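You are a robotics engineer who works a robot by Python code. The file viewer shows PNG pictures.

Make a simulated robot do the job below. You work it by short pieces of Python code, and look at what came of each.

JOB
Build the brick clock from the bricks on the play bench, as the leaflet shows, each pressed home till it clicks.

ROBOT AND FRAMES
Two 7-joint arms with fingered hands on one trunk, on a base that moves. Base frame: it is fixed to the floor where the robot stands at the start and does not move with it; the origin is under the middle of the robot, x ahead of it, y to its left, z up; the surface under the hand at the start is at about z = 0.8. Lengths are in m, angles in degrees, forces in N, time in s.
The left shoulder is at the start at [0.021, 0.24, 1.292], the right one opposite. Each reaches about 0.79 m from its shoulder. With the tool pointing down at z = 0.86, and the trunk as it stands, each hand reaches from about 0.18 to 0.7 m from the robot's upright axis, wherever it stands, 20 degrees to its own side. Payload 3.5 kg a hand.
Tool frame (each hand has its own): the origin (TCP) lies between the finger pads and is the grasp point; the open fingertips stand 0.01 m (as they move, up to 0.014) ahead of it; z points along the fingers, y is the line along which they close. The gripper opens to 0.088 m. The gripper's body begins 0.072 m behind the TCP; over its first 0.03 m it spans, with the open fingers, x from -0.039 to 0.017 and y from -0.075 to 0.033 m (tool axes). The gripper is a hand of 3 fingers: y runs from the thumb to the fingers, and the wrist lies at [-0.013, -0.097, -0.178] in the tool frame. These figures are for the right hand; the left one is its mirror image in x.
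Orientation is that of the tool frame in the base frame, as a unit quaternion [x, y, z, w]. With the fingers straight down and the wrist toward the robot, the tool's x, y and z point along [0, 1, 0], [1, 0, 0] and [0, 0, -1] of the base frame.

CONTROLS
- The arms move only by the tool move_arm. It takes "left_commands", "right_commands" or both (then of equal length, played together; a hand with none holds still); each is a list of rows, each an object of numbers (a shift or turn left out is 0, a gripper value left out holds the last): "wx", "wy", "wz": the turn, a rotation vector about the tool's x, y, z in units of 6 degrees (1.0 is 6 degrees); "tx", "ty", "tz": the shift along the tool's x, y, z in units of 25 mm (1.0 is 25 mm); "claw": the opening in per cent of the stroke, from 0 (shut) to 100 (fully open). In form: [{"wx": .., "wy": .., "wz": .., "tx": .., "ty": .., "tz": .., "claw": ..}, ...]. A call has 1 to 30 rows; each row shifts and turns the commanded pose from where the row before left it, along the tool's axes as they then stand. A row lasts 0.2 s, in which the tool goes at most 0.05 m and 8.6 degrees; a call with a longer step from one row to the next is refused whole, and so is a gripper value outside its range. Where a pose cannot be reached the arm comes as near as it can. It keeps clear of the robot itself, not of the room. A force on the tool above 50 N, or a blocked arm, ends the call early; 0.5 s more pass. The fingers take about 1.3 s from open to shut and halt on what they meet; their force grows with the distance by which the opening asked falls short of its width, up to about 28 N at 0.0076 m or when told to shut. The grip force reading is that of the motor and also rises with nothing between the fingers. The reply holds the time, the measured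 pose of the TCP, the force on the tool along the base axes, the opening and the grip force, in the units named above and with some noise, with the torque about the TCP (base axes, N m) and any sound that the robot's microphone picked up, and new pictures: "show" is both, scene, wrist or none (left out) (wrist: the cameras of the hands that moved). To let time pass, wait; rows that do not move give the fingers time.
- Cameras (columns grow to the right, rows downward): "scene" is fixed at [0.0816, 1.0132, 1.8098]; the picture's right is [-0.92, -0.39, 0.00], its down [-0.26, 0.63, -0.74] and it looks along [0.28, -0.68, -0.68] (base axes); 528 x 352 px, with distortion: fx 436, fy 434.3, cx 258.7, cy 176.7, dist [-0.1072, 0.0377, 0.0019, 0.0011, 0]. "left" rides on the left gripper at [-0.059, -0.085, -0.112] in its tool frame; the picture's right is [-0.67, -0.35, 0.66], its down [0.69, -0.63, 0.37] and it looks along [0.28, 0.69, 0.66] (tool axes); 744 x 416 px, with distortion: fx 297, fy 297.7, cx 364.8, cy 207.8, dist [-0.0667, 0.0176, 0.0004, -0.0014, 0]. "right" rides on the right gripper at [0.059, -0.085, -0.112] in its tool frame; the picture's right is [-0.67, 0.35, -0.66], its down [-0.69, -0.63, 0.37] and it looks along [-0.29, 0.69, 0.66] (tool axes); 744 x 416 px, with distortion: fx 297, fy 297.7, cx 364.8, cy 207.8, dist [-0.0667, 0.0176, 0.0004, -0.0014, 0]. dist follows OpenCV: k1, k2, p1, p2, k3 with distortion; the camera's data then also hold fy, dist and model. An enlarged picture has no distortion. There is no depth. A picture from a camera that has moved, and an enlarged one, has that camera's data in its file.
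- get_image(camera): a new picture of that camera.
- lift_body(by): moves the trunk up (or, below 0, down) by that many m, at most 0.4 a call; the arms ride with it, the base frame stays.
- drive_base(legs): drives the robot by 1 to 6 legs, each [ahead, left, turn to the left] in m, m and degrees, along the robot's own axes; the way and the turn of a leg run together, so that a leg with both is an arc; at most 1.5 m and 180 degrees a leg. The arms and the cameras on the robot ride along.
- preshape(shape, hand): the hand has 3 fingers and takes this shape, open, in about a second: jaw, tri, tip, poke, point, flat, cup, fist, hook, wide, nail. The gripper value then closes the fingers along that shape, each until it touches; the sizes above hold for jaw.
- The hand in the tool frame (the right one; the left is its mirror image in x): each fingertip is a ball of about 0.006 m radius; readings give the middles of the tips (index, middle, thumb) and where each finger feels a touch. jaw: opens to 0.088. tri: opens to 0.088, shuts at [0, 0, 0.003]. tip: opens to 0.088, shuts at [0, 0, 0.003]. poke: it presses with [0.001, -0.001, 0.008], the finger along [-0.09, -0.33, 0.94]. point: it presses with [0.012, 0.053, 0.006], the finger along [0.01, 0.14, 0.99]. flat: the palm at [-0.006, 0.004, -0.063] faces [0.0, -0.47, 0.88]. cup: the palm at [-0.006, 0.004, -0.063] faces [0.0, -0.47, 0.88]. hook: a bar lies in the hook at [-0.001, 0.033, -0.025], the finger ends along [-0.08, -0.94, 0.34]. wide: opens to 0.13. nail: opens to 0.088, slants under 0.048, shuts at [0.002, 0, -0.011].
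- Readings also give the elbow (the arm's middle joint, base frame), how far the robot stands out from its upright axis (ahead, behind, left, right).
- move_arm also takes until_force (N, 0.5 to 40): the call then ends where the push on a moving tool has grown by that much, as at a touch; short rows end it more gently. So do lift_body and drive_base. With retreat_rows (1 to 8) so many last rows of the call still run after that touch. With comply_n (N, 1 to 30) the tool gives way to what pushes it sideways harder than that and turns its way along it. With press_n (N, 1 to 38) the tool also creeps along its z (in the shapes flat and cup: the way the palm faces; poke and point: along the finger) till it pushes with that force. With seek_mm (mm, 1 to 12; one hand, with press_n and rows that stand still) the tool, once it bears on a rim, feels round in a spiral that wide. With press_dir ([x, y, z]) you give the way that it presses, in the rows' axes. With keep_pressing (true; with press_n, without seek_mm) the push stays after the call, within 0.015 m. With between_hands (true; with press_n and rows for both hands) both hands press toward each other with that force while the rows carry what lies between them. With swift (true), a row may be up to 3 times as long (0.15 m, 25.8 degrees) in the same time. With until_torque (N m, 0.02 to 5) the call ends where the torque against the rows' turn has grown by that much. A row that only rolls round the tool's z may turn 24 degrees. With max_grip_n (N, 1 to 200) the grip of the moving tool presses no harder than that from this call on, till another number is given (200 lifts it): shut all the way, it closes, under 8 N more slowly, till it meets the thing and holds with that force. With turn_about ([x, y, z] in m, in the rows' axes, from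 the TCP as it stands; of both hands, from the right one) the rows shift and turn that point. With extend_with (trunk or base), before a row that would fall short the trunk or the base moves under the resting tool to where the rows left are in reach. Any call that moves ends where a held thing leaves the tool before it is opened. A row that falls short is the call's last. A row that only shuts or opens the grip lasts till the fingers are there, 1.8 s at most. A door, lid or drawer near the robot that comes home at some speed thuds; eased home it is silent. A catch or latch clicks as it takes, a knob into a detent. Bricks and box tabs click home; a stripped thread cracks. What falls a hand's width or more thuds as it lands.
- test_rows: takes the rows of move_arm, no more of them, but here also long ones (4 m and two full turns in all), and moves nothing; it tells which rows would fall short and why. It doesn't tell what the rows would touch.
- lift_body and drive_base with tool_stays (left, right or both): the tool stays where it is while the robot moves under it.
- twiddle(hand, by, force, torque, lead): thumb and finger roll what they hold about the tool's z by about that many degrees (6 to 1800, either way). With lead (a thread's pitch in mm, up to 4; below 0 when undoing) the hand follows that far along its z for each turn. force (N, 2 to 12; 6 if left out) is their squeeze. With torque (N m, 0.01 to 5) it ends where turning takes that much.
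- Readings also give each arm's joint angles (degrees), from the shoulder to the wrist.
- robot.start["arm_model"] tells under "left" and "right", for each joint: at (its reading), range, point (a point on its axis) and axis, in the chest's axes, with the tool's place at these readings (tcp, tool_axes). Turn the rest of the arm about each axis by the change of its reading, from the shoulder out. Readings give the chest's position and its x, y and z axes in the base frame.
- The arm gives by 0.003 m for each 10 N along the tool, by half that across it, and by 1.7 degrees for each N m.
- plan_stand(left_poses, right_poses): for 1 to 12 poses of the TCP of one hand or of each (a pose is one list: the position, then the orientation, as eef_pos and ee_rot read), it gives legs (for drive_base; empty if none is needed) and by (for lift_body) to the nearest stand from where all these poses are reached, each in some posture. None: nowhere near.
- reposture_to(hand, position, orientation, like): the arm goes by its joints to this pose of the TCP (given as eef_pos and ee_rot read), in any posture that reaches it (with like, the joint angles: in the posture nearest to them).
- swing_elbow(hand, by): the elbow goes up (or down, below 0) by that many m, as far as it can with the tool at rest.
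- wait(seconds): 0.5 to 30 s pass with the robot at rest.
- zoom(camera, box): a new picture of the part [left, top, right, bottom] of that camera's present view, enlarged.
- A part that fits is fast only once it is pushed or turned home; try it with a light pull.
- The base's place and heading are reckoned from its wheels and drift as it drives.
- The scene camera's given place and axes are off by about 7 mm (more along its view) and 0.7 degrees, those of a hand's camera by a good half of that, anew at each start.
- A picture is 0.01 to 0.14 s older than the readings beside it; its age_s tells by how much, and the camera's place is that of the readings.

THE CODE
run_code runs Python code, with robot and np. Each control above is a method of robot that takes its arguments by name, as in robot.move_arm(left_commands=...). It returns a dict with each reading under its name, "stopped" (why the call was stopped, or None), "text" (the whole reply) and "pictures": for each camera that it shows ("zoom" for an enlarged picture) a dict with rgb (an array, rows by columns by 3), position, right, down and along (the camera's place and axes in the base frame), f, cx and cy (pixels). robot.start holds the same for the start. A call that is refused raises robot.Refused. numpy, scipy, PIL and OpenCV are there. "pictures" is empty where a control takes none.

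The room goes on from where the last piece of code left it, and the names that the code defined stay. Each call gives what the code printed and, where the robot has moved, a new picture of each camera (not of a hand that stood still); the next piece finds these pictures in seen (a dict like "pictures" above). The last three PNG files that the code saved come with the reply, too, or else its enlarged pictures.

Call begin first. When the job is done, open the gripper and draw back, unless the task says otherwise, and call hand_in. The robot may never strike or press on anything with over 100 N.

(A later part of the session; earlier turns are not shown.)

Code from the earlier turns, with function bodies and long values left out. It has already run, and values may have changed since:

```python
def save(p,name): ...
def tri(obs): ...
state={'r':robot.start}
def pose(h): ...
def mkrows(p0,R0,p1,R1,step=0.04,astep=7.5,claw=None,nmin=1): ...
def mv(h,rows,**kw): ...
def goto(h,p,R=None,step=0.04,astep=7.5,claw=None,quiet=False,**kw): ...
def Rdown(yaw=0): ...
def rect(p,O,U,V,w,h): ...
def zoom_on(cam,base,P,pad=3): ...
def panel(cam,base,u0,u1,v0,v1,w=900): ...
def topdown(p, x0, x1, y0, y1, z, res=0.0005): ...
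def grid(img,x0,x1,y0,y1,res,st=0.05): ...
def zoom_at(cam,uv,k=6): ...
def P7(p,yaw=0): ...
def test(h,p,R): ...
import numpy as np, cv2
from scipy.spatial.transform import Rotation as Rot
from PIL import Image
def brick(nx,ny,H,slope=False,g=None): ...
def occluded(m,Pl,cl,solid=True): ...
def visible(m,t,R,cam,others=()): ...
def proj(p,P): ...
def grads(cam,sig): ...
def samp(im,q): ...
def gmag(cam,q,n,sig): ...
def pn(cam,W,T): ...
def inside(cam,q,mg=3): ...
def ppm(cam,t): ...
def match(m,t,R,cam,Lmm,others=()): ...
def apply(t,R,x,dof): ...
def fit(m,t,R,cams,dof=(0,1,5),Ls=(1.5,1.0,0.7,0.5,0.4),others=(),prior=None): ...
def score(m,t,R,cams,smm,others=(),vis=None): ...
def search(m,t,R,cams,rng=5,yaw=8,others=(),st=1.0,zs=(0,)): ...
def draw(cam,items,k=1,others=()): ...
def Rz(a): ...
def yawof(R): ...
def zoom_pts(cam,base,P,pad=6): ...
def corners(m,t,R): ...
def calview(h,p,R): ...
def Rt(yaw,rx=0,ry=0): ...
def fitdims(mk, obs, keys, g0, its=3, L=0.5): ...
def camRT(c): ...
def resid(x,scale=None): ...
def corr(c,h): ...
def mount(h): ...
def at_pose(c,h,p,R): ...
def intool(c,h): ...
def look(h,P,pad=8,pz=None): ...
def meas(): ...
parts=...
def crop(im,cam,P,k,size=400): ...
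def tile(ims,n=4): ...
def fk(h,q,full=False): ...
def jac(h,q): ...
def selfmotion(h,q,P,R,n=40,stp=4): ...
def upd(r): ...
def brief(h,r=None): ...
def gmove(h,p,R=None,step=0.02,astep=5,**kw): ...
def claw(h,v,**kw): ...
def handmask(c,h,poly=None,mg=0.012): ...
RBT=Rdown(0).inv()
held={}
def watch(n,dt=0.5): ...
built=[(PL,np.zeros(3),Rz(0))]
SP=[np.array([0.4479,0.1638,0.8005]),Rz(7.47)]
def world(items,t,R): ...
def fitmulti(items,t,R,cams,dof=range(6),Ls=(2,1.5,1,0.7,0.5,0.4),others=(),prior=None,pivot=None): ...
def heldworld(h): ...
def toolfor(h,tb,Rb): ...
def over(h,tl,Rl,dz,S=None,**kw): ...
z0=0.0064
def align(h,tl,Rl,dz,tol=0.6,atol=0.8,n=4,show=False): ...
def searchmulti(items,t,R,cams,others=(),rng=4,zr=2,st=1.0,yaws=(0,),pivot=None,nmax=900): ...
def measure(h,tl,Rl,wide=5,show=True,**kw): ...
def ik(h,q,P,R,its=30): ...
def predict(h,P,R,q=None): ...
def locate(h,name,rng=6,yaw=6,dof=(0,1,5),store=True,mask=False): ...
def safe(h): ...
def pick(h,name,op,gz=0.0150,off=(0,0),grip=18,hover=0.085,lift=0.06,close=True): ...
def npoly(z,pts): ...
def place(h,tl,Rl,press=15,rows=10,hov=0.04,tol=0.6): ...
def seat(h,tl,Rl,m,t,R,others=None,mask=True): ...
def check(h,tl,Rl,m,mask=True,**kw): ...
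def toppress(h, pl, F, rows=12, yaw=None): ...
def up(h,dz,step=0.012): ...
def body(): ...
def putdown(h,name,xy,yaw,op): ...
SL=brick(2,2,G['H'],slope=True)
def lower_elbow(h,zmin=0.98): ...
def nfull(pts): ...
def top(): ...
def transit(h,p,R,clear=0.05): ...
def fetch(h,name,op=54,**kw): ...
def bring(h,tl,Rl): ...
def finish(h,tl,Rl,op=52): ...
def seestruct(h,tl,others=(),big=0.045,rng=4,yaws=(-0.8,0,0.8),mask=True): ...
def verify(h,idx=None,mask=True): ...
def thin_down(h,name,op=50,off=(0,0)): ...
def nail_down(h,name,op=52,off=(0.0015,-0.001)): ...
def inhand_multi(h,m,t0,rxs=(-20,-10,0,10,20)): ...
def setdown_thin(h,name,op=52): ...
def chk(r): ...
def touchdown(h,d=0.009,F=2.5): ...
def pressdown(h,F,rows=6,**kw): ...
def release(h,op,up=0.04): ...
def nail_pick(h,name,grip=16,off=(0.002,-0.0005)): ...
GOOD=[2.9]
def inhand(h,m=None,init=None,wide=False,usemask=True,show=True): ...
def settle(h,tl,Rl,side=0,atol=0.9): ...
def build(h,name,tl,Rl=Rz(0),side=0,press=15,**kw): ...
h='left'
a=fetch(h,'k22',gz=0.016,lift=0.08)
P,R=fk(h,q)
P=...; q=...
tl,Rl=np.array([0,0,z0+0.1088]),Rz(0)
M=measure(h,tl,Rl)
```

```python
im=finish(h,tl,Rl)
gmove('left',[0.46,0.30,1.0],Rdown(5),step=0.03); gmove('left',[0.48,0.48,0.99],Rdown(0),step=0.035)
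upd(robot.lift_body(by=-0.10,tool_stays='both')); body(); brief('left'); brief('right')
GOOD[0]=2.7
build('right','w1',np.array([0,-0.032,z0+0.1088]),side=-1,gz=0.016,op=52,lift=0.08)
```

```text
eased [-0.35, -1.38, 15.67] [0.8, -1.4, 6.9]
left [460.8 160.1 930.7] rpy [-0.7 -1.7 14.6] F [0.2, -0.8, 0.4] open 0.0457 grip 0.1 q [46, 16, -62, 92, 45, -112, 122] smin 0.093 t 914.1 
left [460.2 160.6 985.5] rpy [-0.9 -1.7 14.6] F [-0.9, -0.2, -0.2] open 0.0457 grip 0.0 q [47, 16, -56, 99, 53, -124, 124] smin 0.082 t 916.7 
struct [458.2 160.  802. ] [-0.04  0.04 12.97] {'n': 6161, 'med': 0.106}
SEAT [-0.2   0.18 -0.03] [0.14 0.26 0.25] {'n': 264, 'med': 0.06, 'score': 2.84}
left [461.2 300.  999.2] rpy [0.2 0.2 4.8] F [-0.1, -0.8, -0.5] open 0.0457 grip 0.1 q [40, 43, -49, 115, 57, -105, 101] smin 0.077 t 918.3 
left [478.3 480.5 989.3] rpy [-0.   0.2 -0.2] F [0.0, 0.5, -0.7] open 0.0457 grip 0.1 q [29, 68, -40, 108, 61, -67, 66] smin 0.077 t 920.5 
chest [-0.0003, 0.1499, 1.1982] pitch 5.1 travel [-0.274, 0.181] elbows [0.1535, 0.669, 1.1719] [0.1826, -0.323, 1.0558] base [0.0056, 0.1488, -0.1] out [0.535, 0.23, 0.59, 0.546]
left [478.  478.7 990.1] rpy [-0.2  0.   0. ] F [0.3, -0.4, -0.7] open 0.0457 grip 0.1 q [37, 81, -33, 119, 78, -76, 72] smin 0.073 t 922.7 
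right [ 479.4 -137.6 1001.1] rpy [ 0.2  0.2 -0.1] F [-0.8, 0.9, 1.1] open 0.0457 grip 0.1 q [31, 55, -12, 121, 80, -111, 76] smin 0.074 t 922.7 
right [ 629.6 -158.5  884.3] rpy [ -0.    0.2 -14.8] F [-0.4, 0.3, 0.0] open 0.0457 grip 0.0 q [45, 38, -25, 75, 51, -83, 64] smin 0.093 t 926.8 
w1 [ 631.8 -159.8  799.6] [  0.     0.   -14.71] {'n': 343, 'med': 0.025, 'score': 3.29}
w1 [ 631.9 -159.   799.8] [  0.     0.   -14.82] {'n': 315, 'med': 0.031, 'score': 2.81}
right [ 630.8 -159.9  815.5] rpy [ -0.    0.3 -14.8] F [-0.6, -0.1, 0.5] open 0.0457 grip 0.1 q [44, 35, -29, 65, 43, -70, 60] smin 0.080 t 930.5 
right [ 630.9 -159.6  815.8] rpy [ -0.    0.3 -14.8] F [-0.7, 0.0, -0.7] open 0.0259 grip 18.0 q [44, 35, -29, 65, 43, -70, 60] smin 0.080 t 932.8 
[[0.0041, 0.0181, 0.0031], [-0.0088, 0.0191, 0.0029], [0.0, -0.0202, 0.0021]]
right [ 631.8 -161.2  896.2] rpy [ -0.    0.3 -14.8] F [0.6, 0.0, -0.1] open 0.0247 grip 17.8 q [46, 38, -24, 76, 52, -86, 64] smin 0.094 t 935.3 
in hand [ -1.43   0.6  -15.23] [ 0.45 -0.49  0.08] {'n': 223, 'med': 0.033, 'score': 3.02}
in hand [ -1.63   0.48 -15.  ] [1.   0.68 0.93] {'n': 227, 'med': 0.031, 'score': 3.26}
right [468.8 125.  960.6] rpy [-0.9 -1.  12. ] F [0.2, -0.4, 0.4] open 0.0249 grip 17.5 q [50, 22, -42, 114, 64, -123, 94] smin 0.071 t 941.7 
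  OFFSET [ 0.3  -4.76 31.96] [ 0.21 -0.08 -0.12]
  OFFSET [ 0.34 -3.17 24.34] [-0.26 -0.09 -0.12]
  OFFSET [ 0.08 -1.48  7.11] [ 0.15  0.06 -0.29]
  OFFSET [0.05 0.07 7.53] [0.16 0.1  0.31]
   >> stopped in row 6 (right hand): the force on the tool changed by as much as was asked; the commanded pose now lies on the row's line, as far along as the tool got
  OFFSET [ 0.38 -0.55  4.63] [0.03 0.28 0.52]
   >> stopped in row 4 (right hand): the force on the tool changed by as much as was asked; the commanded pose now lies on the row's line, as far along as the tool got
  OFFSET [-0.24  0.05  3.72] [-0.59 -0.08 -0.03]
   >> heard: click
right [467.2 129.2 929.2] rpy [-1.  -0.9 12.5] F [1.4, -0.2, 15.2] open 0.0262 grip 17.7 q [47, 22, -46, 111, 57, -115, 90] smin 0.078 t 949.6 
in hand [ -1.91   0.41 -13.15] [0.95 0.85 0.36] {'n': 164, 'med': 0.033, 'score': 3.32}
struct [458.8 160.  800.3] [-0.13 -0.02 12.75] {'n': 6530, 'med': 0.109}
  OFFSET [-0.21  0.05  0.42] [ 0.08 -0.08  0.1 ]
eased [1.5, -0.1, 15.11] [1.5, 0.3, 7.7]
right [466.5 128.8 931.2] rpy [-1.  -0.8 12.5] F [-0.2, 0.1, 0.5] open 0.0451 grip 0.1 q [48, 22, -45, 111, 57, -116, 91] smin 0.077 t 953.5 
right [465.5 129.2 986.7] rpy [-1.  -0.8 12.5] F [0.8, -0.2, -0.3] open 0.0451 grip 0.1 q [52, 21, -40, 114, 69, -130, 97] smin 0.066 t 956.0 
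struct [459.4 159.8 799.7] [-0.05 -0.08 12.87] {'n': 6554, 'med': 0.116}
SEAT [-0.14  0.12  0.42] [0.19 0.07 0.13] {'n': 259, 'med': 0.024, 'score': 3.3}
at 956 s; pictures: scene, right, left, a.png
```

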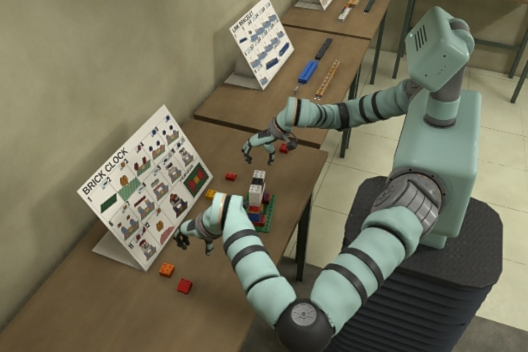

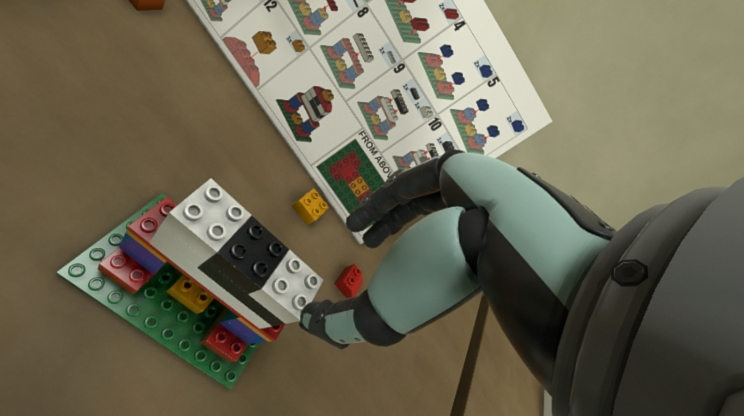

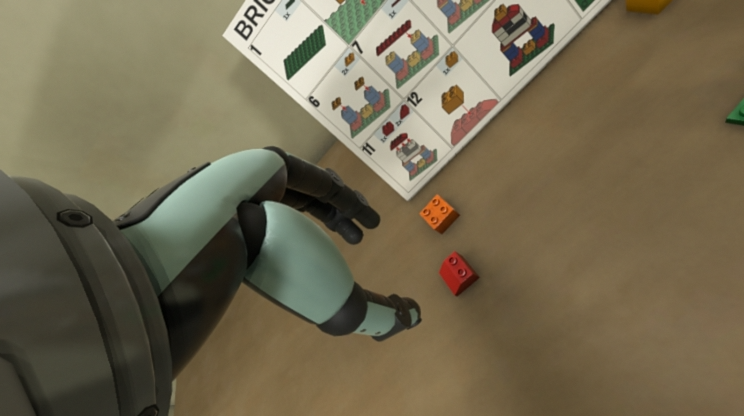

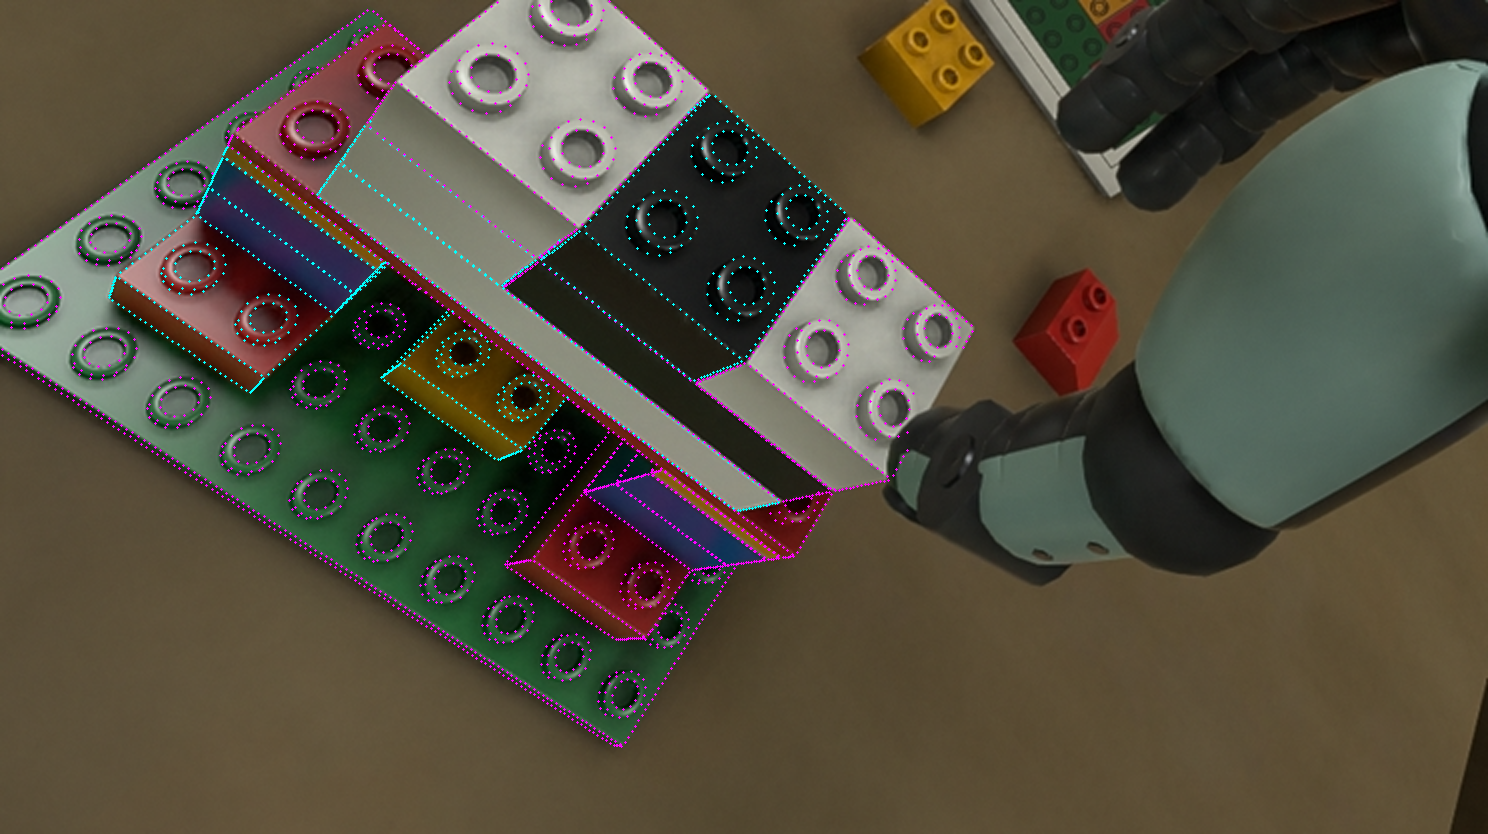

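```python
h='right'; m,t,R=parts['slR']
def Rroll(yaw,roll): return Rz(yaw)*Rot.from_euler('x',roll,degrees=True)*Rdown(0)
def campos(h,p,R):
    pm,Rm=mount(h); return p+R.apply(pm-0.02*Rm.apply([0,0,1]))
def cleardist(P):
    d=[]
    for m,tt,RR in world(built,*SP):
        l=RR.inv().apply(P-tt); d.append(np.linalg.norm(np.maximum(np.abs(l-[0,0,(m['H']+.0045)/2])-[m['a'],m['b'],(m['H']+.0045)/2],0)))
    return min(d)
RS=Rroll(yawof(R),20); o=np.array([0,0.003,0]); tp=t+R.apply(o)
for dz in (0.15,0.09,0.05,0.0158):
    q=predict(h,tp+[0,0,dz],RS); pts=fk(h,q,True)[2]
    print(dz,'camera %.3f'%cleardist(campos(h,tp+[0,0,dz],RS)),'arm axis %.3f'%min(cleardist(pts[3]+(pts[5]-pts[3])*s) for s in np.linspace(0,1,11)),'wrist %.3f'%cleardist(pts[6]))
gmove(h,[0.53,0.05,0.99],Rroll(8,10),step=0.025)
gmove(h,tp+[0,0,0.15],RS,step=0.02); safe(h)
gmove(h,tp+[0,0,0.07],RS,step=0.012,until_force=4); safe(h)
im,c,t,R=locate(h,'slR',rng=5,yaw=4,dof=(0,1,2,5))
z=robot.zoom(camera='scene',box=[205,120,315,235])['pictures']['zoom']; save(z,'b.png')
Image.fromarray(im).save('a.png')
```

```text
predict [ 50.  27. -25.  85.  64. -83.  62.] smin 0.091 err 0.0000
0.15 camera 0.166 arm axis 0.230 wrist 0.196
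predict [ 47.  27. -30.  79.  59. -72.  57.] smin 0.081 err 0.0000
0.09 camera 0.113 arm axis 0.189 wrist 0.161
predict [ 45.  26. -33.  75.  57. -64.  54.] smin 0.073 err 0.0000
0.05 camera 0.083 arm axis 0.168 wrist 0.147
predict [ 45.  25. -36.  69.  55. -57.  51.] smin 0.065 err 0.0000
0.0158 camera 0.067 arm axis 0.156 wrist 0.140
right [529.9  50.1 989.7] rpy [9.8 0.  8.1] F [-0.4, -0.1, -0.2] open 0.0451 grip 0.1 q [48, 31, -26, 107, 70, -109, 79] smin 0.085 t 957.6 
right [606.2  51.3 951. ] rpy [19.9  0.   5.6] F [-0.3, 0.6, 0.4] open 0.0452 grip 0.1 q [49, 26, -23, 85, 64, -86, 62] smin 0.093 t 958.9 
right [603.3  49.6 871.7] rpy [20.   0.1  5.4] F [-0.2, -0.7, -0.4] open 0.0451 grip 0.0 q [44, 23, -26, 79, 56, -72, 54] smin 0.083 t 962.5 
slR [605.   47.8 800.8] [0.   0.   5.81] {'n': 196, 'med': 0.054, 'score': 2.12}
at 962 s; pictures: scene, right, b.png, a.png
```

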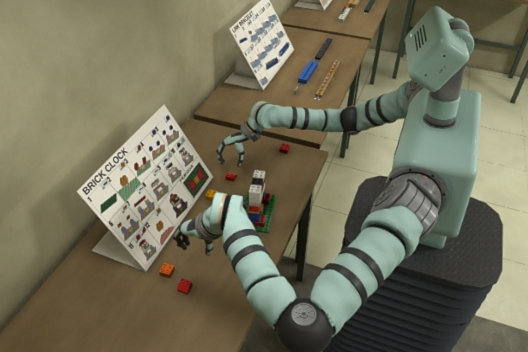

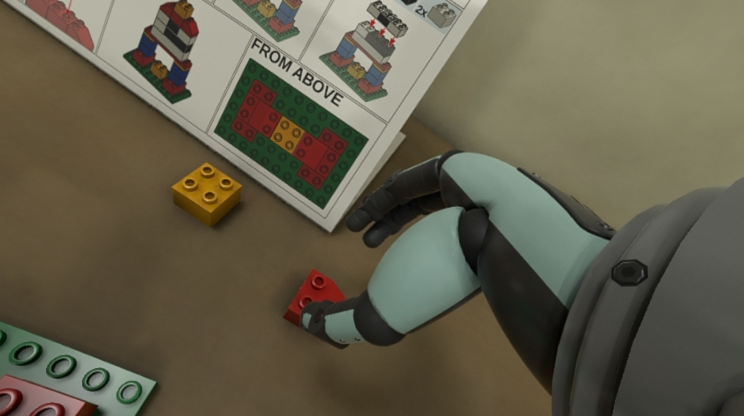

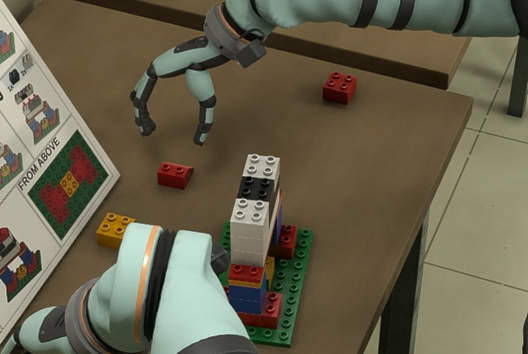

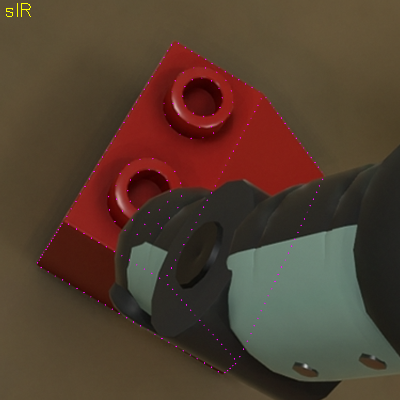

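```python
tp=t+R.apply(o); RS=Rroll(yawof(R),20)
chk(gmove(h,tp+[0,0,0.04],RS,step=0.006,until_force=4)); safe(h)
chk(gmove(h,tp+[0,0,0.0162],RS,step=0.004,until_force=5))
claw(h,0,max_grip_n=18); upd(robot.wait(seconds=1)); brief(h); print(state['r'][h+'_fingertips'],state['r'].get(h+'_touch'))
p,Rw=pose(h); Q=(Rw*RBT).inv(); held[h]=[SL,Q.apply(t-p)+[-0.002,0,0],Q*R]
GOOD[0]=2.5
a=inhand(h,wide=6)
chk(gmove(h,p+[0,0,0.02],RS,step=0.006)); b=inhand(h,wide=6)
Image.fromarray(tile([a,b])).save('a.png')
```

```text
right [606.1  50.4 838.4] rpy [19.9  0.1  5.1] F [0.1, 0.1, 0.2] open 0.0452 grip 0.1 q [43, 22, -27, 74, 53, -66, 50] smin 0.077 t 964.2 
right [604.3  52.1 817.3] rpy [20.1 -0.1  6.3] F [1.3, -0.1, 0.4] open 0.0451 grip 0.0 q [42, 21, -28, 71, 53, -62, 46] smin 0.072 t 965.8 
right [604.3  52.1 817.6] rpy [20.1 -0.2  6.1] F [-0.5, 0.3, -0.3] open 0.0256 grip 18.3 q [42, 21, -28, 71, 53, -62, 46] smin 0.072 t 968.1 
[[0.0057, 0.0181, 0.0036], [-0.0093, 0.0192, 0.003], [0.0004, -0.0195, 0.0021]] [[0.0061, 0.0151, 0.0031], [-0.009, 0.0159, 0.0029], [0.0005, -0.0158, 0.0019]]
in hand [ -0.94  -9.34 -15.06] [-20.1    0.05   0.35] {'n': 157, 'med': 0.035, 'score': 2.82}
right [605.9  51.5 837.4] rpy [20.  -0.3  5.6] F [0.3, -0.7, -0.3] open 0.0255 grip 18.1 q [42, 22, -27, 74, 53, -66, 49] smin 0.076 t 969.3 
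in hand [ -0.89  -9.39 -15.15] [-20.18   0.05   0.32] {'n': 161, 'med': 0.036, 'score': 2.79}
at 969 s; pictures: scene, right, a.png
```

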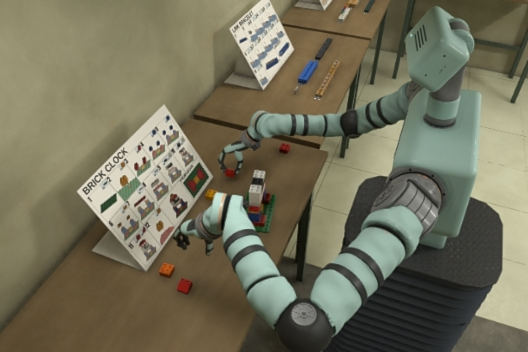

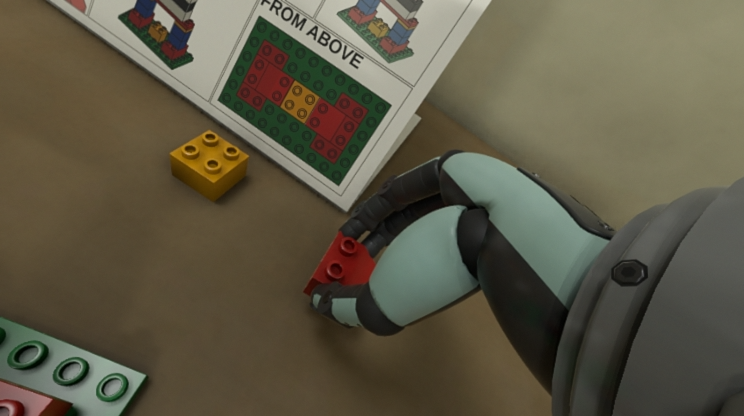

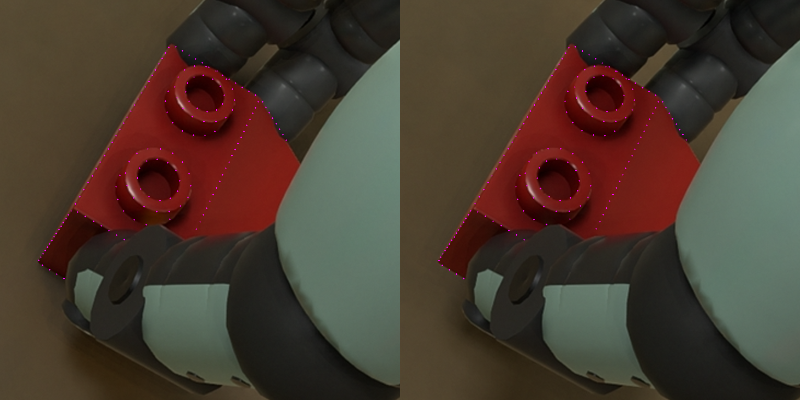

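```python
tl,Rl=np.array([0,-0.032,z0+0.128]),Rz(0)
b=bring(h,tl,Rl); brief(h)
M=settle(h,tl,Rl)
r=pressdown(h,15,10); M=measure(h,tl,Rl)
Image.fromarray(M['im2']).save('a.png')
```

```text
in hand [ -0.66  -9.28 -15.48] [-19.82  -0.04   0.5 ] {'n': 158, 'med': 0.036, 'score': 2.77}
right [ 466.   131.9 1001.6] rpy [20.   0.5 12.9] F [-0.2, 0.1, 0.4] open 0.0255 grip 17.8 q [46, 25, -31, 116, 72, -110, 90] smin 0.079 t 973.6 
right [465.8 133.3 985.7] rpy [20.4  0.2 12.4] F [0.0, -0.6, 0.1] open 0.0255 grip 18.4 q [44, 25, -32, 116, 68, -106, 88] smin 0.080 t 974.4 
  OFFSET [ 0.04  0.56 32.64] [ 1.09  0.02 -0.11]
  OFFSET [ 0.09 -1.41  7.51] [-0.93  0.86 -2.58]
  OFFSET [0.59 0.58 7.72] [0.03 0.12 2.17]
  OFFSET [-0.39 -0.72  6.55] [-0.66  0.36  0.53]
  OFFSET [0.4  0.21 7.63] [ 0.48 -0.19 -0.49]
   >> stopped in row 7 (right hand): the force on the tool changed by as much as was asked; the commanded pose now lies on the row's line, as far along as the tool got
  OFFSET [0.03 0.17 3.32] [ 0.2  -0.15 -0.26]
right [466.1 132.9 950.4] rpy [20.9 -1.5 12.3] F [0.8, 0.9, 15.2] open 0.0242 grip 17.9 q [39, 24, -33, 115, 60, -98, 82] smin 0.082 t 982.1 
in hand [  0.37 -10.04 -14.43] [-24.73   0.21   0.29] {'n': 164, 'med': 0.048, 'score': 2.82}
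struct [459.6 159.8 799.2] [-0.07 -0.15 12.91] {'n': 6396, 'med': 0.092}
  OFFSET [ 1.41 -0.06 -0.27] [-3.79 -1.3  -0.23]
at 982 s; pictures: scene, right, a.png
```

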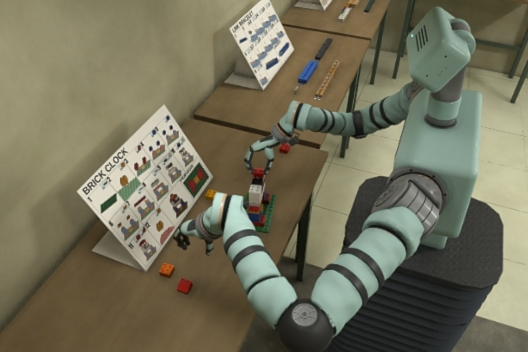

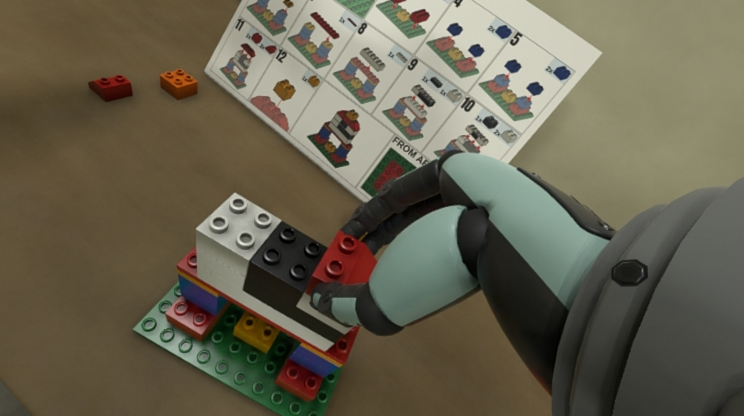

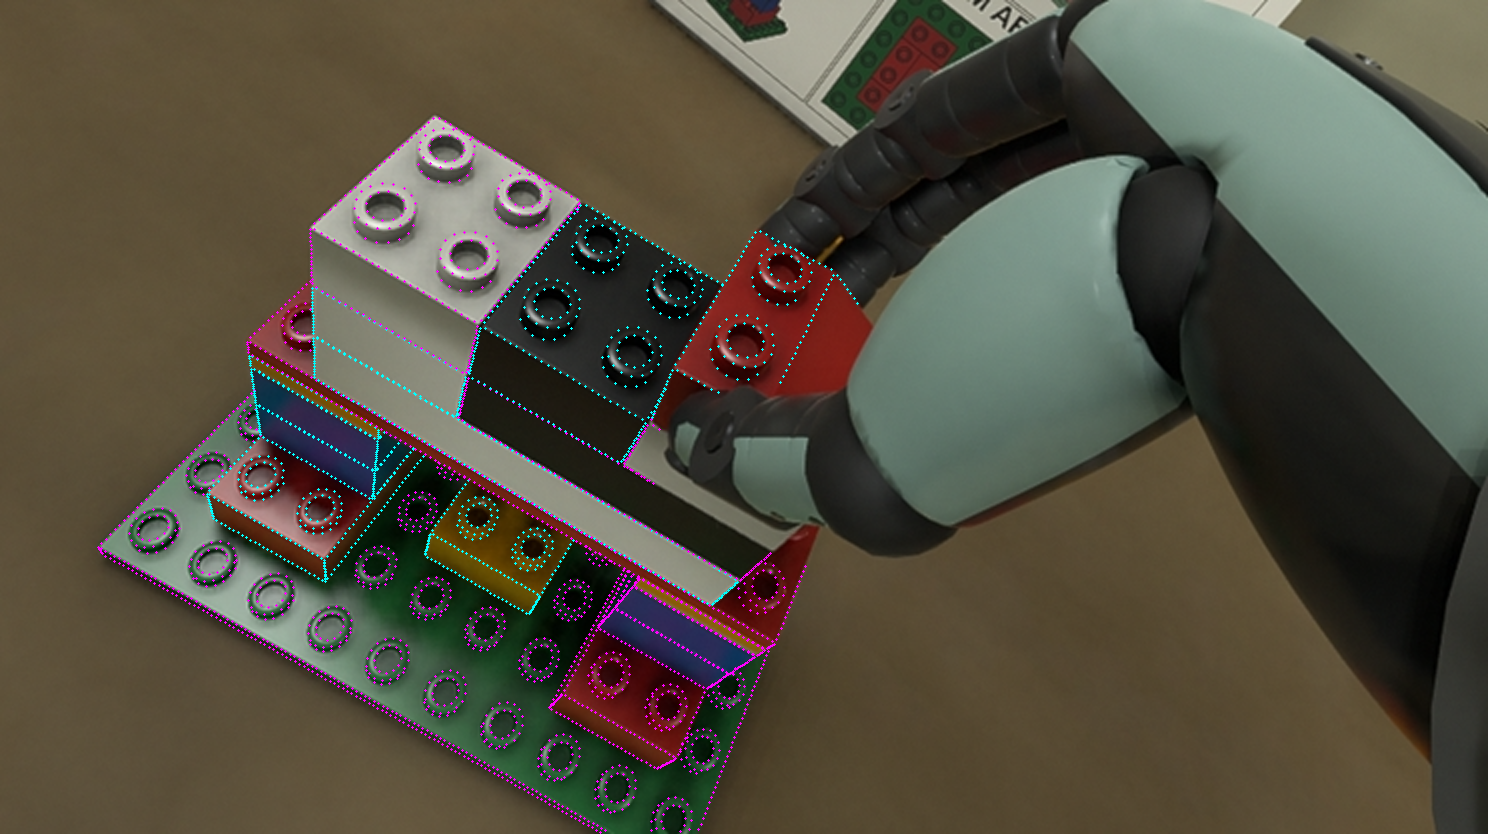

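```python
p,Rw=pose(h); v=Rw.inv().apply([0,0,-1.0]); w=Rw.inv().apply(SP[1].apply([1.0,0,0]))*(1.0/6)
piv=Rw.inv().apply(SP[1].apply(tl+[0,0.012,0])+SP[0]-p)
rows=[dict(wx=float(w[0]),wy=float(w[1]),wz=float(w[2]))]*3+[dict(tz=0)]*7
r=mv(h,rows,press_n=20,press_dir=[float(x) for x in v],turn_about=[float(x) for x in piv]); brief(h)
M=measure(h,tl,Rl)
Image.fromarray(M['im2']).save('a.png')
```

```text
>> heard: click
right [467.  131.9 948.7] rpy [24.  -1.3 12.3] F [0.7, -0.2, 18.3] open 0.0244 grip 17.7 q [38, 25, -32, 114, 60, -94, 80] smin 0.083 t 984.3 
in hand [  0.24  -8.44 -12.03] [-23.75   0.22   0.14] {'n': 163, 'med': 0.04, 'score': 2.84}
struct [460.  160.2 801.1] [-0.01 -0.09 12.93] {'n': 6413, 'med': 0.095}
  OFFSET [ 1.19  0.05 -1.24] [ 0.25 -1.05 -0.45]
at 984 s; pictures: scene, right, a.png
```

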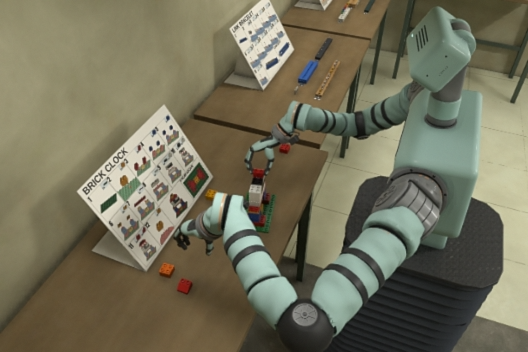

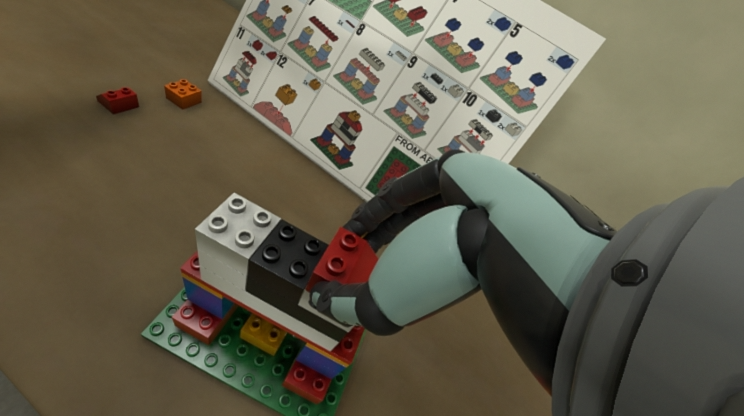

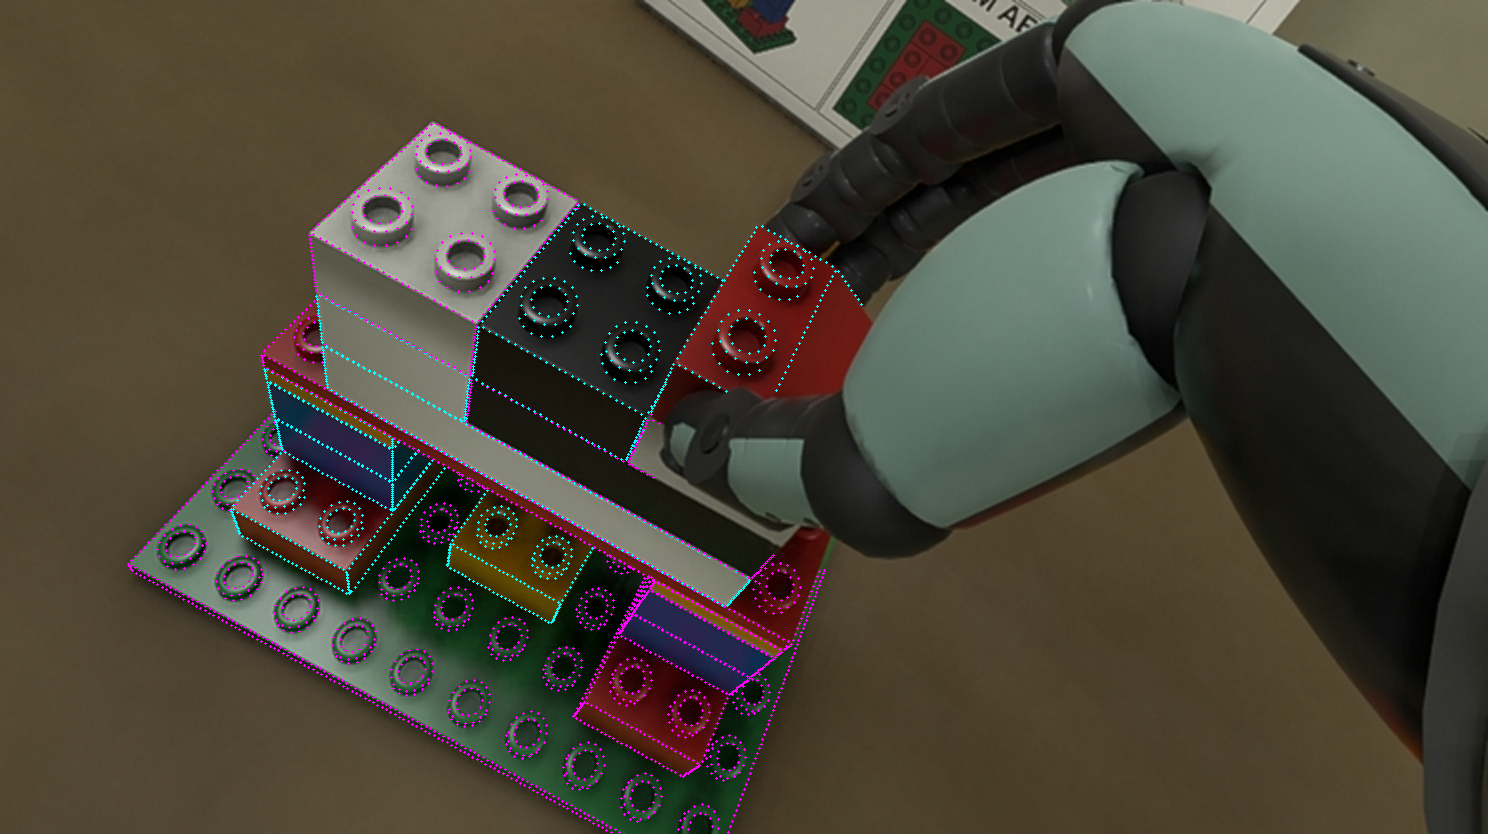

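```python
release(h,52,0.045)
gmove(h,SP[1].apply(tl)+SP[0]+[0,-0.02,0.085],Rdown(yawof(SP[1])),step=0.015)
im=check(h,tl,Rl,SL); built.append((SL,tl,Rl)); Image.fromarray(im).save('b.png')
GOOD[0]=2.7
build('right','r22',np.array([0,0,z0+0.128]),side=1,gz=0.016,op=52,lift=0.08)
```

```text
eased [0.82, -0.16, 18.32] [0.3, -0.5, 11.3]
right [465.  132.7 950.8] rpy [24.1 -1.4 12.4] F [-0.4, 0.4, -0.4] open 0.045 grip 0.0 q [38, 25, -32, 115, 60, -94, 80] smin 0.083 t 988.2 
right [465.1 131.3 997.3] rpy [23.9 -1.2 12.3] F [-0.3, 0.2, 0.0] open 0.045 grip 0.0 q [43, 26, -30, 118, 68, -103, 88] smin 0.080 t 990.6 
right [ 465.7  110.  1020. ] rpy [ 0.2 -0.1 12.7] F [0.1, 0.0, 1.0] open 0.045 grip 0.0 q [58, 29, -40, 117, 80, -130, 102] smin 0.067 t 992.0 
struct [458.9 159.3 800.8] [-0.12 -0.16 13.18] {'n': 6766, 'med': 0.105}
SEAT [ 0.31 -0.23 -0.55] [-0.03 -0.08 -0.11] {'n': 293, 'med': 0.034, 'score': 3.07}
right [ 488.1 -161.6  886.8] rpy [-0.2 -0.  -0.5] F [0.0, 0.7, 0.4] open 0.045 grip 0.1 q [18, 45, -11, 112, 59, -92, 56] smin 0.085 t 997.4 
r22 [ 487.4 -160.2  799.7] [ 0.    0.   -0.27] {'n': 342, 'med': 0.044, 'score': 3.18}
r22 [ 488.3 -160.2  800.9] [0.   0.   0.02] {'n': 312, 'med': 0.035, 'score': 2.7}
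right [ 486.6 -159.8  814.5] rpy [-0.  -0.2  0.1] F [1.4, -0.4, -0.5] open 0.045 grip 0.0 q [14, 40, -15, 104, 48, -77, 49] smin 0.089 t 1001.4 
right [ 486.6 -159.9  814.6] rpy [-0.  -0.2  0.1] F [0.7, 0.2, 0.4] open 0.0252 grip 18.2 q [14, 40, -15, 104, 48, -77, 49] smin 0.089 t 1003.9 
[[0.0043, 0.0171, 0.0035], [-0.0107, 0.0184, 0.0035], [-0.0003, -0.0205, 0.0017]]
right [ 487.2 -159.8  894.6] rpy [-0.  -0.2  0.2] F [0.2, -0.5, -0.3] open 0.0251 grip 17.7 q [18, 45, -10, 113, 60, -93, 57] smin 0.083 t 1006.2 
in hand [ -1.61  -0.65 -14.35] [-0.67  0.15 -0.44] {'n': 215, 'med': 0.033, 'score': 2.99}
in hand [ -1.36  -0.99 -14.46] [-0.5   0.44  1.39] {'n': 216, 'med': 0.042, 'score': 3.07}
right [459.4 164.3 980.7] rpy [ 0.5 -0.5 11.8] F [-0.6, 0.7, -1.4] open 0.0244 grip 18.1 q [57, 20, -47, 111, 69, -127, 104] smin 0.069 t 1013.3 
  OFFSET [-1.59  4.24 31.94] [ 0.03  0.2  -0.46]
  OFFSET [-0.73  3.1  24.13] [-0.27  0.09 -2.13]
  OFFSET [0.52 1.63 7.69] [-0.47 -0.2  -0.11]
  OFFSET [-0.41 -0.07  7.48] [0.26 0.17 0.88]
   >> stopped in row 7 (right hand): the force on the tool changed by as much as was asked; the commanded pose now lies on the row's line, as far along as the tool got
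  OFFSET [-0.52  0.04  3.77] [-0.7   0.15  0.28]
   >> heard: click
right [461.8 161.8 947.3] rpy [ 1.1 -0.7 14.2] F [0.6, -1.2, 15.2] open 0.0257 grip 17.9 q [53, 22, -49, 110, 62, -116, 95] smin 0.077 t 1020.0 
in hand [ -1.96  -0.1  -12.08] [-0.17  0.43 -0.23] {'n': 205, 'med': 0.037, 'score': 3.01}
struct [461.  160.9 800.2] [-0.06 -0.03 13.54] {'n': 6713, 'med': 0.101}
  OFFSET [-0.72  0.66  0.59] [ 1.03 -0.25  0.45]
eased [1.17, -1.35, 14.31] [1.8, -1.5, 6.8]
right [461.4 160.2 948.1] rpy [ 1.2 -0.6 14.4] F [0.5, 0.2, 0.3] open 0.0447 grip 0.1 q [54, 22, -49, 110, 62, -116, 96] smin 0.077 t 1023.9 
right [ 462.3  160.6 1002.6] rpy [ 1.2 -0.6 14.4] F [-0.2, -0.3, -0.4] open 0.0445 grip 0.0 q [59, 21, -44, 112, 74, -127, 102] smin 0.069 t 1026.4 
struct [461.4 159.9 799.4] [-0.02 -0.08 13.44] {'n': 6844, 'med': 0.108}
SEAT [-0.61  0.52  0.66] [ 0.86 -0.07  0.64] {'n': 271, 'med': 0.04, 'score': 3.04}
at 1026 s; pictures: scene, right, b.png, a.png
```

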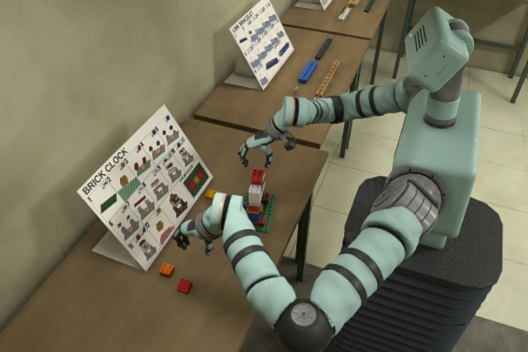

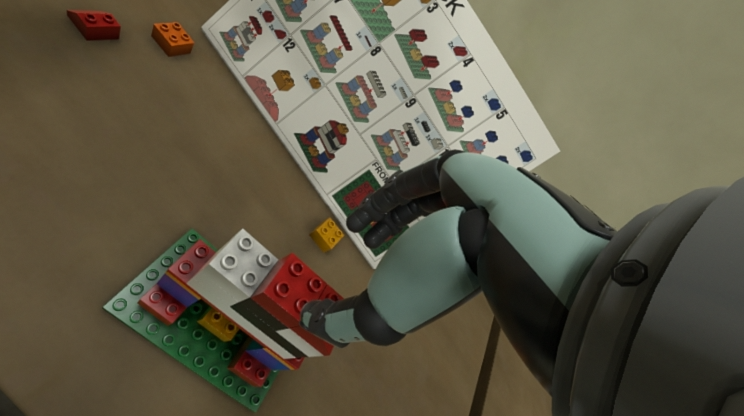

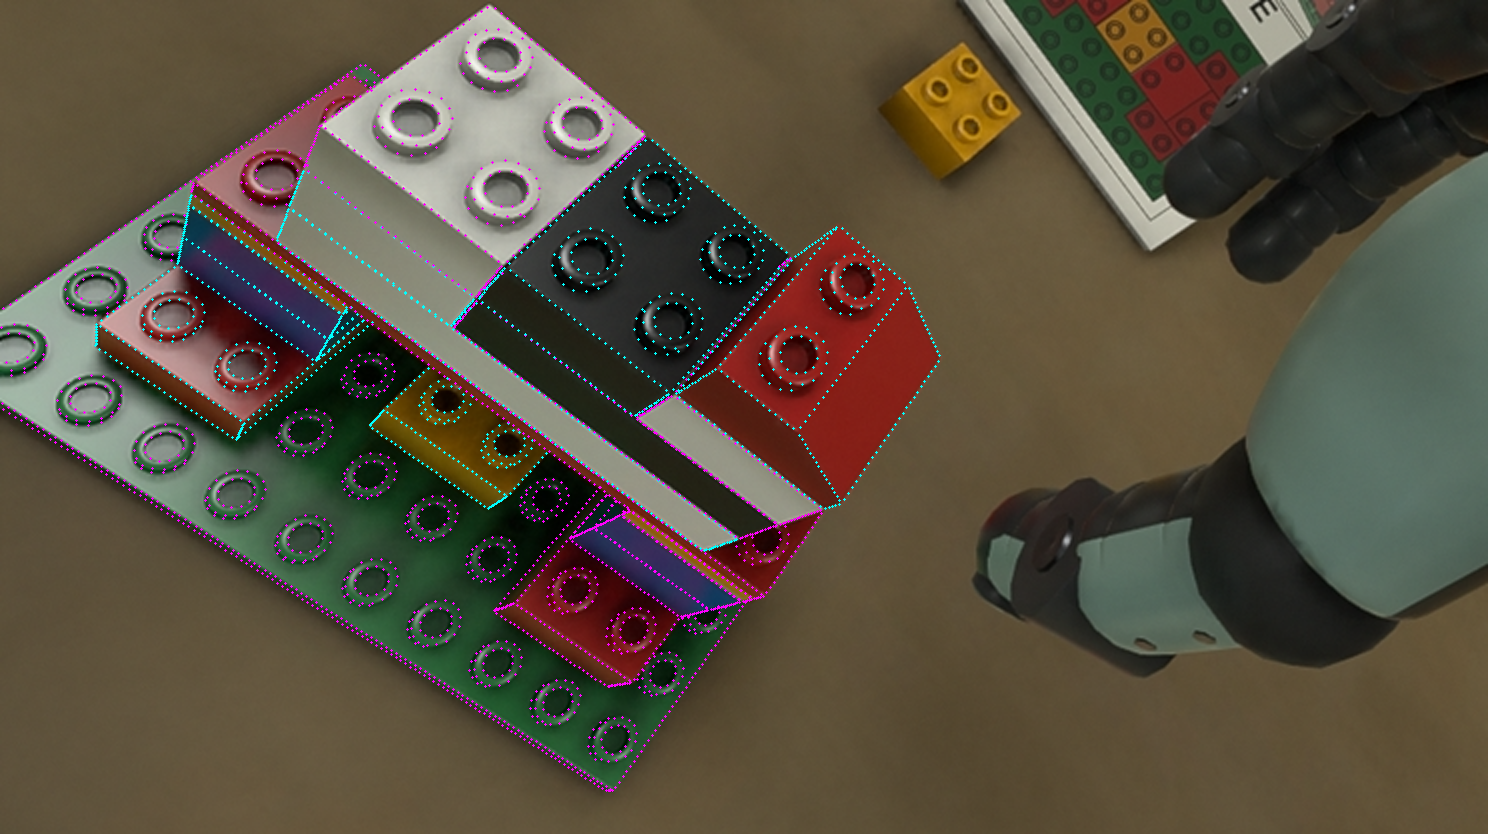

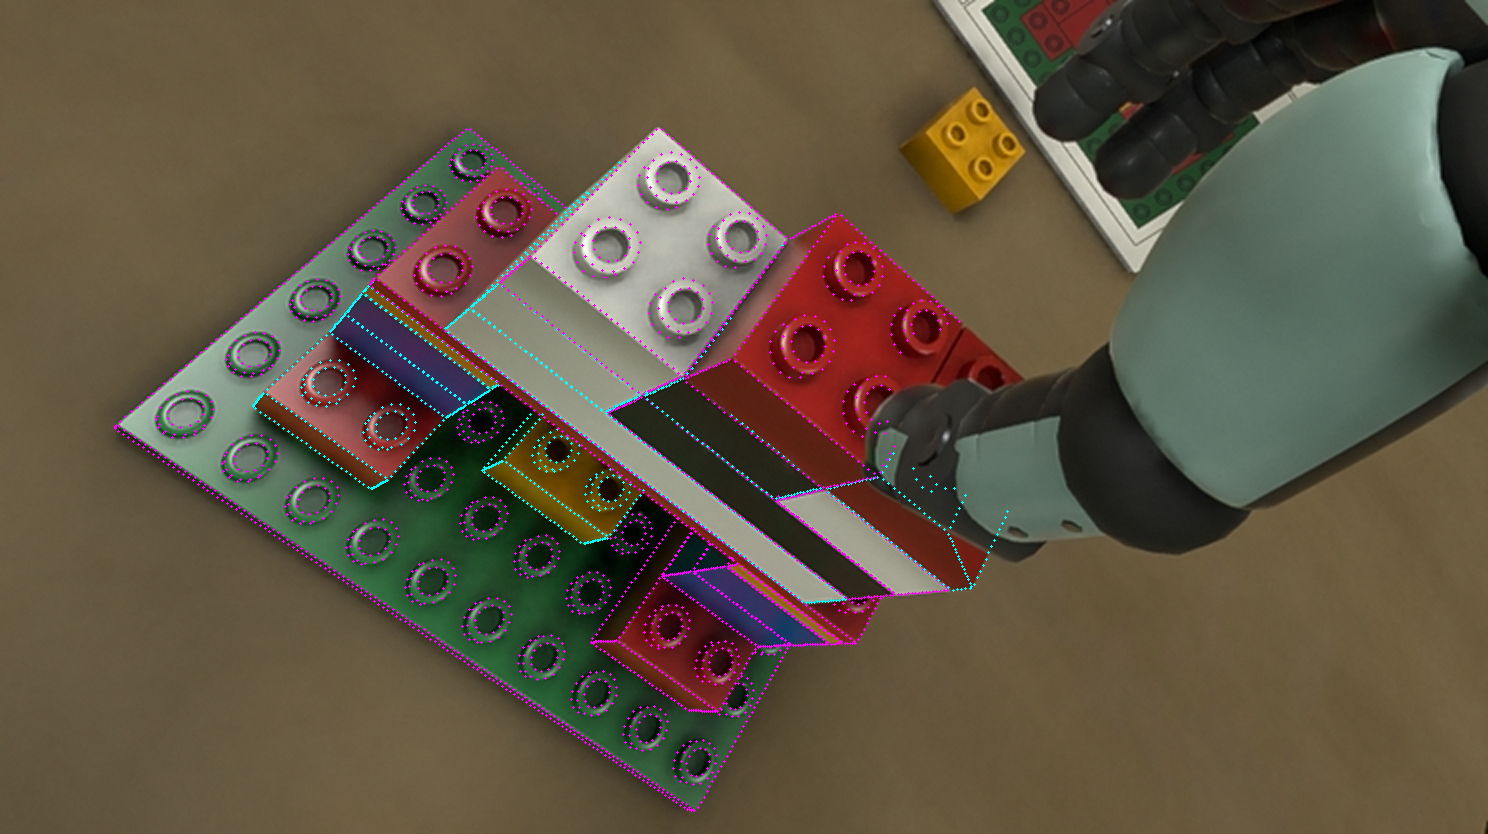

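```python
gmove('right',[0.47,0.08,1.02],Rdown(8),step=0.03); gmove('right',[0.50,-0.14,1.01],Rdown(0),step=0.035)
upd(robot.lift_body(by=0.10,tool_stays='both')); body(); brief('left'); brief('right')
def turned(m):
    o=dict(m); F=np.array([-1,-1,1.])
    for k in('P','T','N1','N2'): o[k]=m[k]*F
    o['studs']=-m['studs']; o['planes']=[(v*F,d) for v,d in m['planes']]; return o
SL2=turned(SL)
m,t,R=parts['slL']; parts['slL']=[SL2,t,R*Rz(180)]
h='left'; lower_elbow(h,1.10); GOOD[0]=2.5
a=fetch(h,'slL',op=50,gz=0.0138,off=(0,-0.003),lift=0.07)
tl,Rl=np.array([0,0.032,z0+0.128]),Rz(0)
b=bring(h,tl+[0,0.003,0],Rl); brief(h)
Image.fromarray(tile([a,b])).save('a.png')
```

```text
right [ 469.1   80.2 1020.1] rpy [-0.  -0.2  8.1] F [-1.6, 0.2, 0.7] open 0.0445 grip 0.1 q [57, 32, -38, 119, 83, -132, 106] smin 0.063 t 1027.6 
right [ 499.2 -139.3 1008.8] rpy [ 0.   0.  -0.2] F [-0.1, 0.2, -0.2] open 0.0445 grip 0.0 q [35, 53, -12, 117, 80, -112, 74] smin 0.077 t 1030.0 
chest [-0.0207, 0.1484, 1.2979] pitch 1.2 travel [-0.373, 0.081] elbows [0.1414, 0.6489, 1.2061] [0.1621, -0.2813, 1.1067] base [0.0056, 0.1488, -0.1] out [0.555, 0.23, 0.575, 0.508]
left [479.8 480.1 987.7] rpy [-0.1  0.1 -0. ] F [-0.2, 0.2, 0.6] open 0.0457 grip 0.1 q [30, 68, -40, 108, 61, -67, 67] smin 0.077 t 1032.2 
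right [ 499.2 -138.9 1008.4] rpy [ 0.   0.  -0.2] F [-0.6, -1.1, -0.3] open 0.0445 grip 0.0 q [24, 44, -17, 107, 60, -94, 60] smin 0.087 t 1032.2 
left [477.9 479.6 989.7] rpy [-0.1  0.1 -0.2] F [-1.1, -0.1, 0.0] open 0.0457 grip 0.1 q [16, 46, -12, 107, 60, -87, 52] smin 0.088 t 1033.4 
elbow [0.1187, 0.5953, 1.1037]
left [533.2 491.5 884.9] rpy [-0.1 -0.1  2.1] F [-0.1, 0.0, 0.0] open 0.0457 grip 0.0 q [22, 38, -19, 81, 47, -65, 39] smin 0.081 t 1038.3 
slL [531.5 494.7 800.3] [0.   0.   1.68] {'n': 294, 'med': 0.054, 'score': 2.74}
slL [530.8 493.3 799.7] [0.  0.  1.6] {'n': 278, 'med': 0.049, 'score': 2.6}
left [530.4 491.7 814.7] rpy [-0.1  0.1  1.5] F [-0.4, 0.6, 0.6] open 0.0439 grip 0.0 q [23, 33, -22, 67, 42, -50, 31] smin 0.065 t 1042.2 
left [530.4 491.6 814.9] rpy [-0.1  0.1  1.5] F [0.4, 0.0, 0.0] open 0.0226 grip 17.3 q [23, 33, -22, 67, 42, -50, 31] smin 0.065 t 1044.7 
[[-0.0054, 0.0158, 0.0037], [0.0087, 0.017, 0.0034], [0.0005, -0.0223, 0.0016]]
left [530.5 491.3 885.4] rpy [-0.1  0.1  1.6] F [-0.6, 0.1, 0.3] open 0.0224 grip 18.0 q [22, 38, -18, 81, 47, -65, 38] smin 0.081 t 1046.9 
in hand [ -2.57   2.98 -13.4 ] [ 1.59  0.55 -1.28] {'n': 216, 'med': 0.038, 'score': 3.08}
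in hand [ -2.61   3.14 -13.43] [ 1.56  0.81 -2.1 ] {'n': 210, 'med': 0.031, 'score': 3.0}
left [ 456.2  190.4 1007.2] rpy [-1.3 -0.6 14.9] F [-0.3, -0.8, 0.6] open 0.0224 grip 18.1 q [36, 10, -40, 105, 46, -132, 110] smin 0.083 t 1052.4
at 1052 s; pictures: scene, right, left, a.png
```

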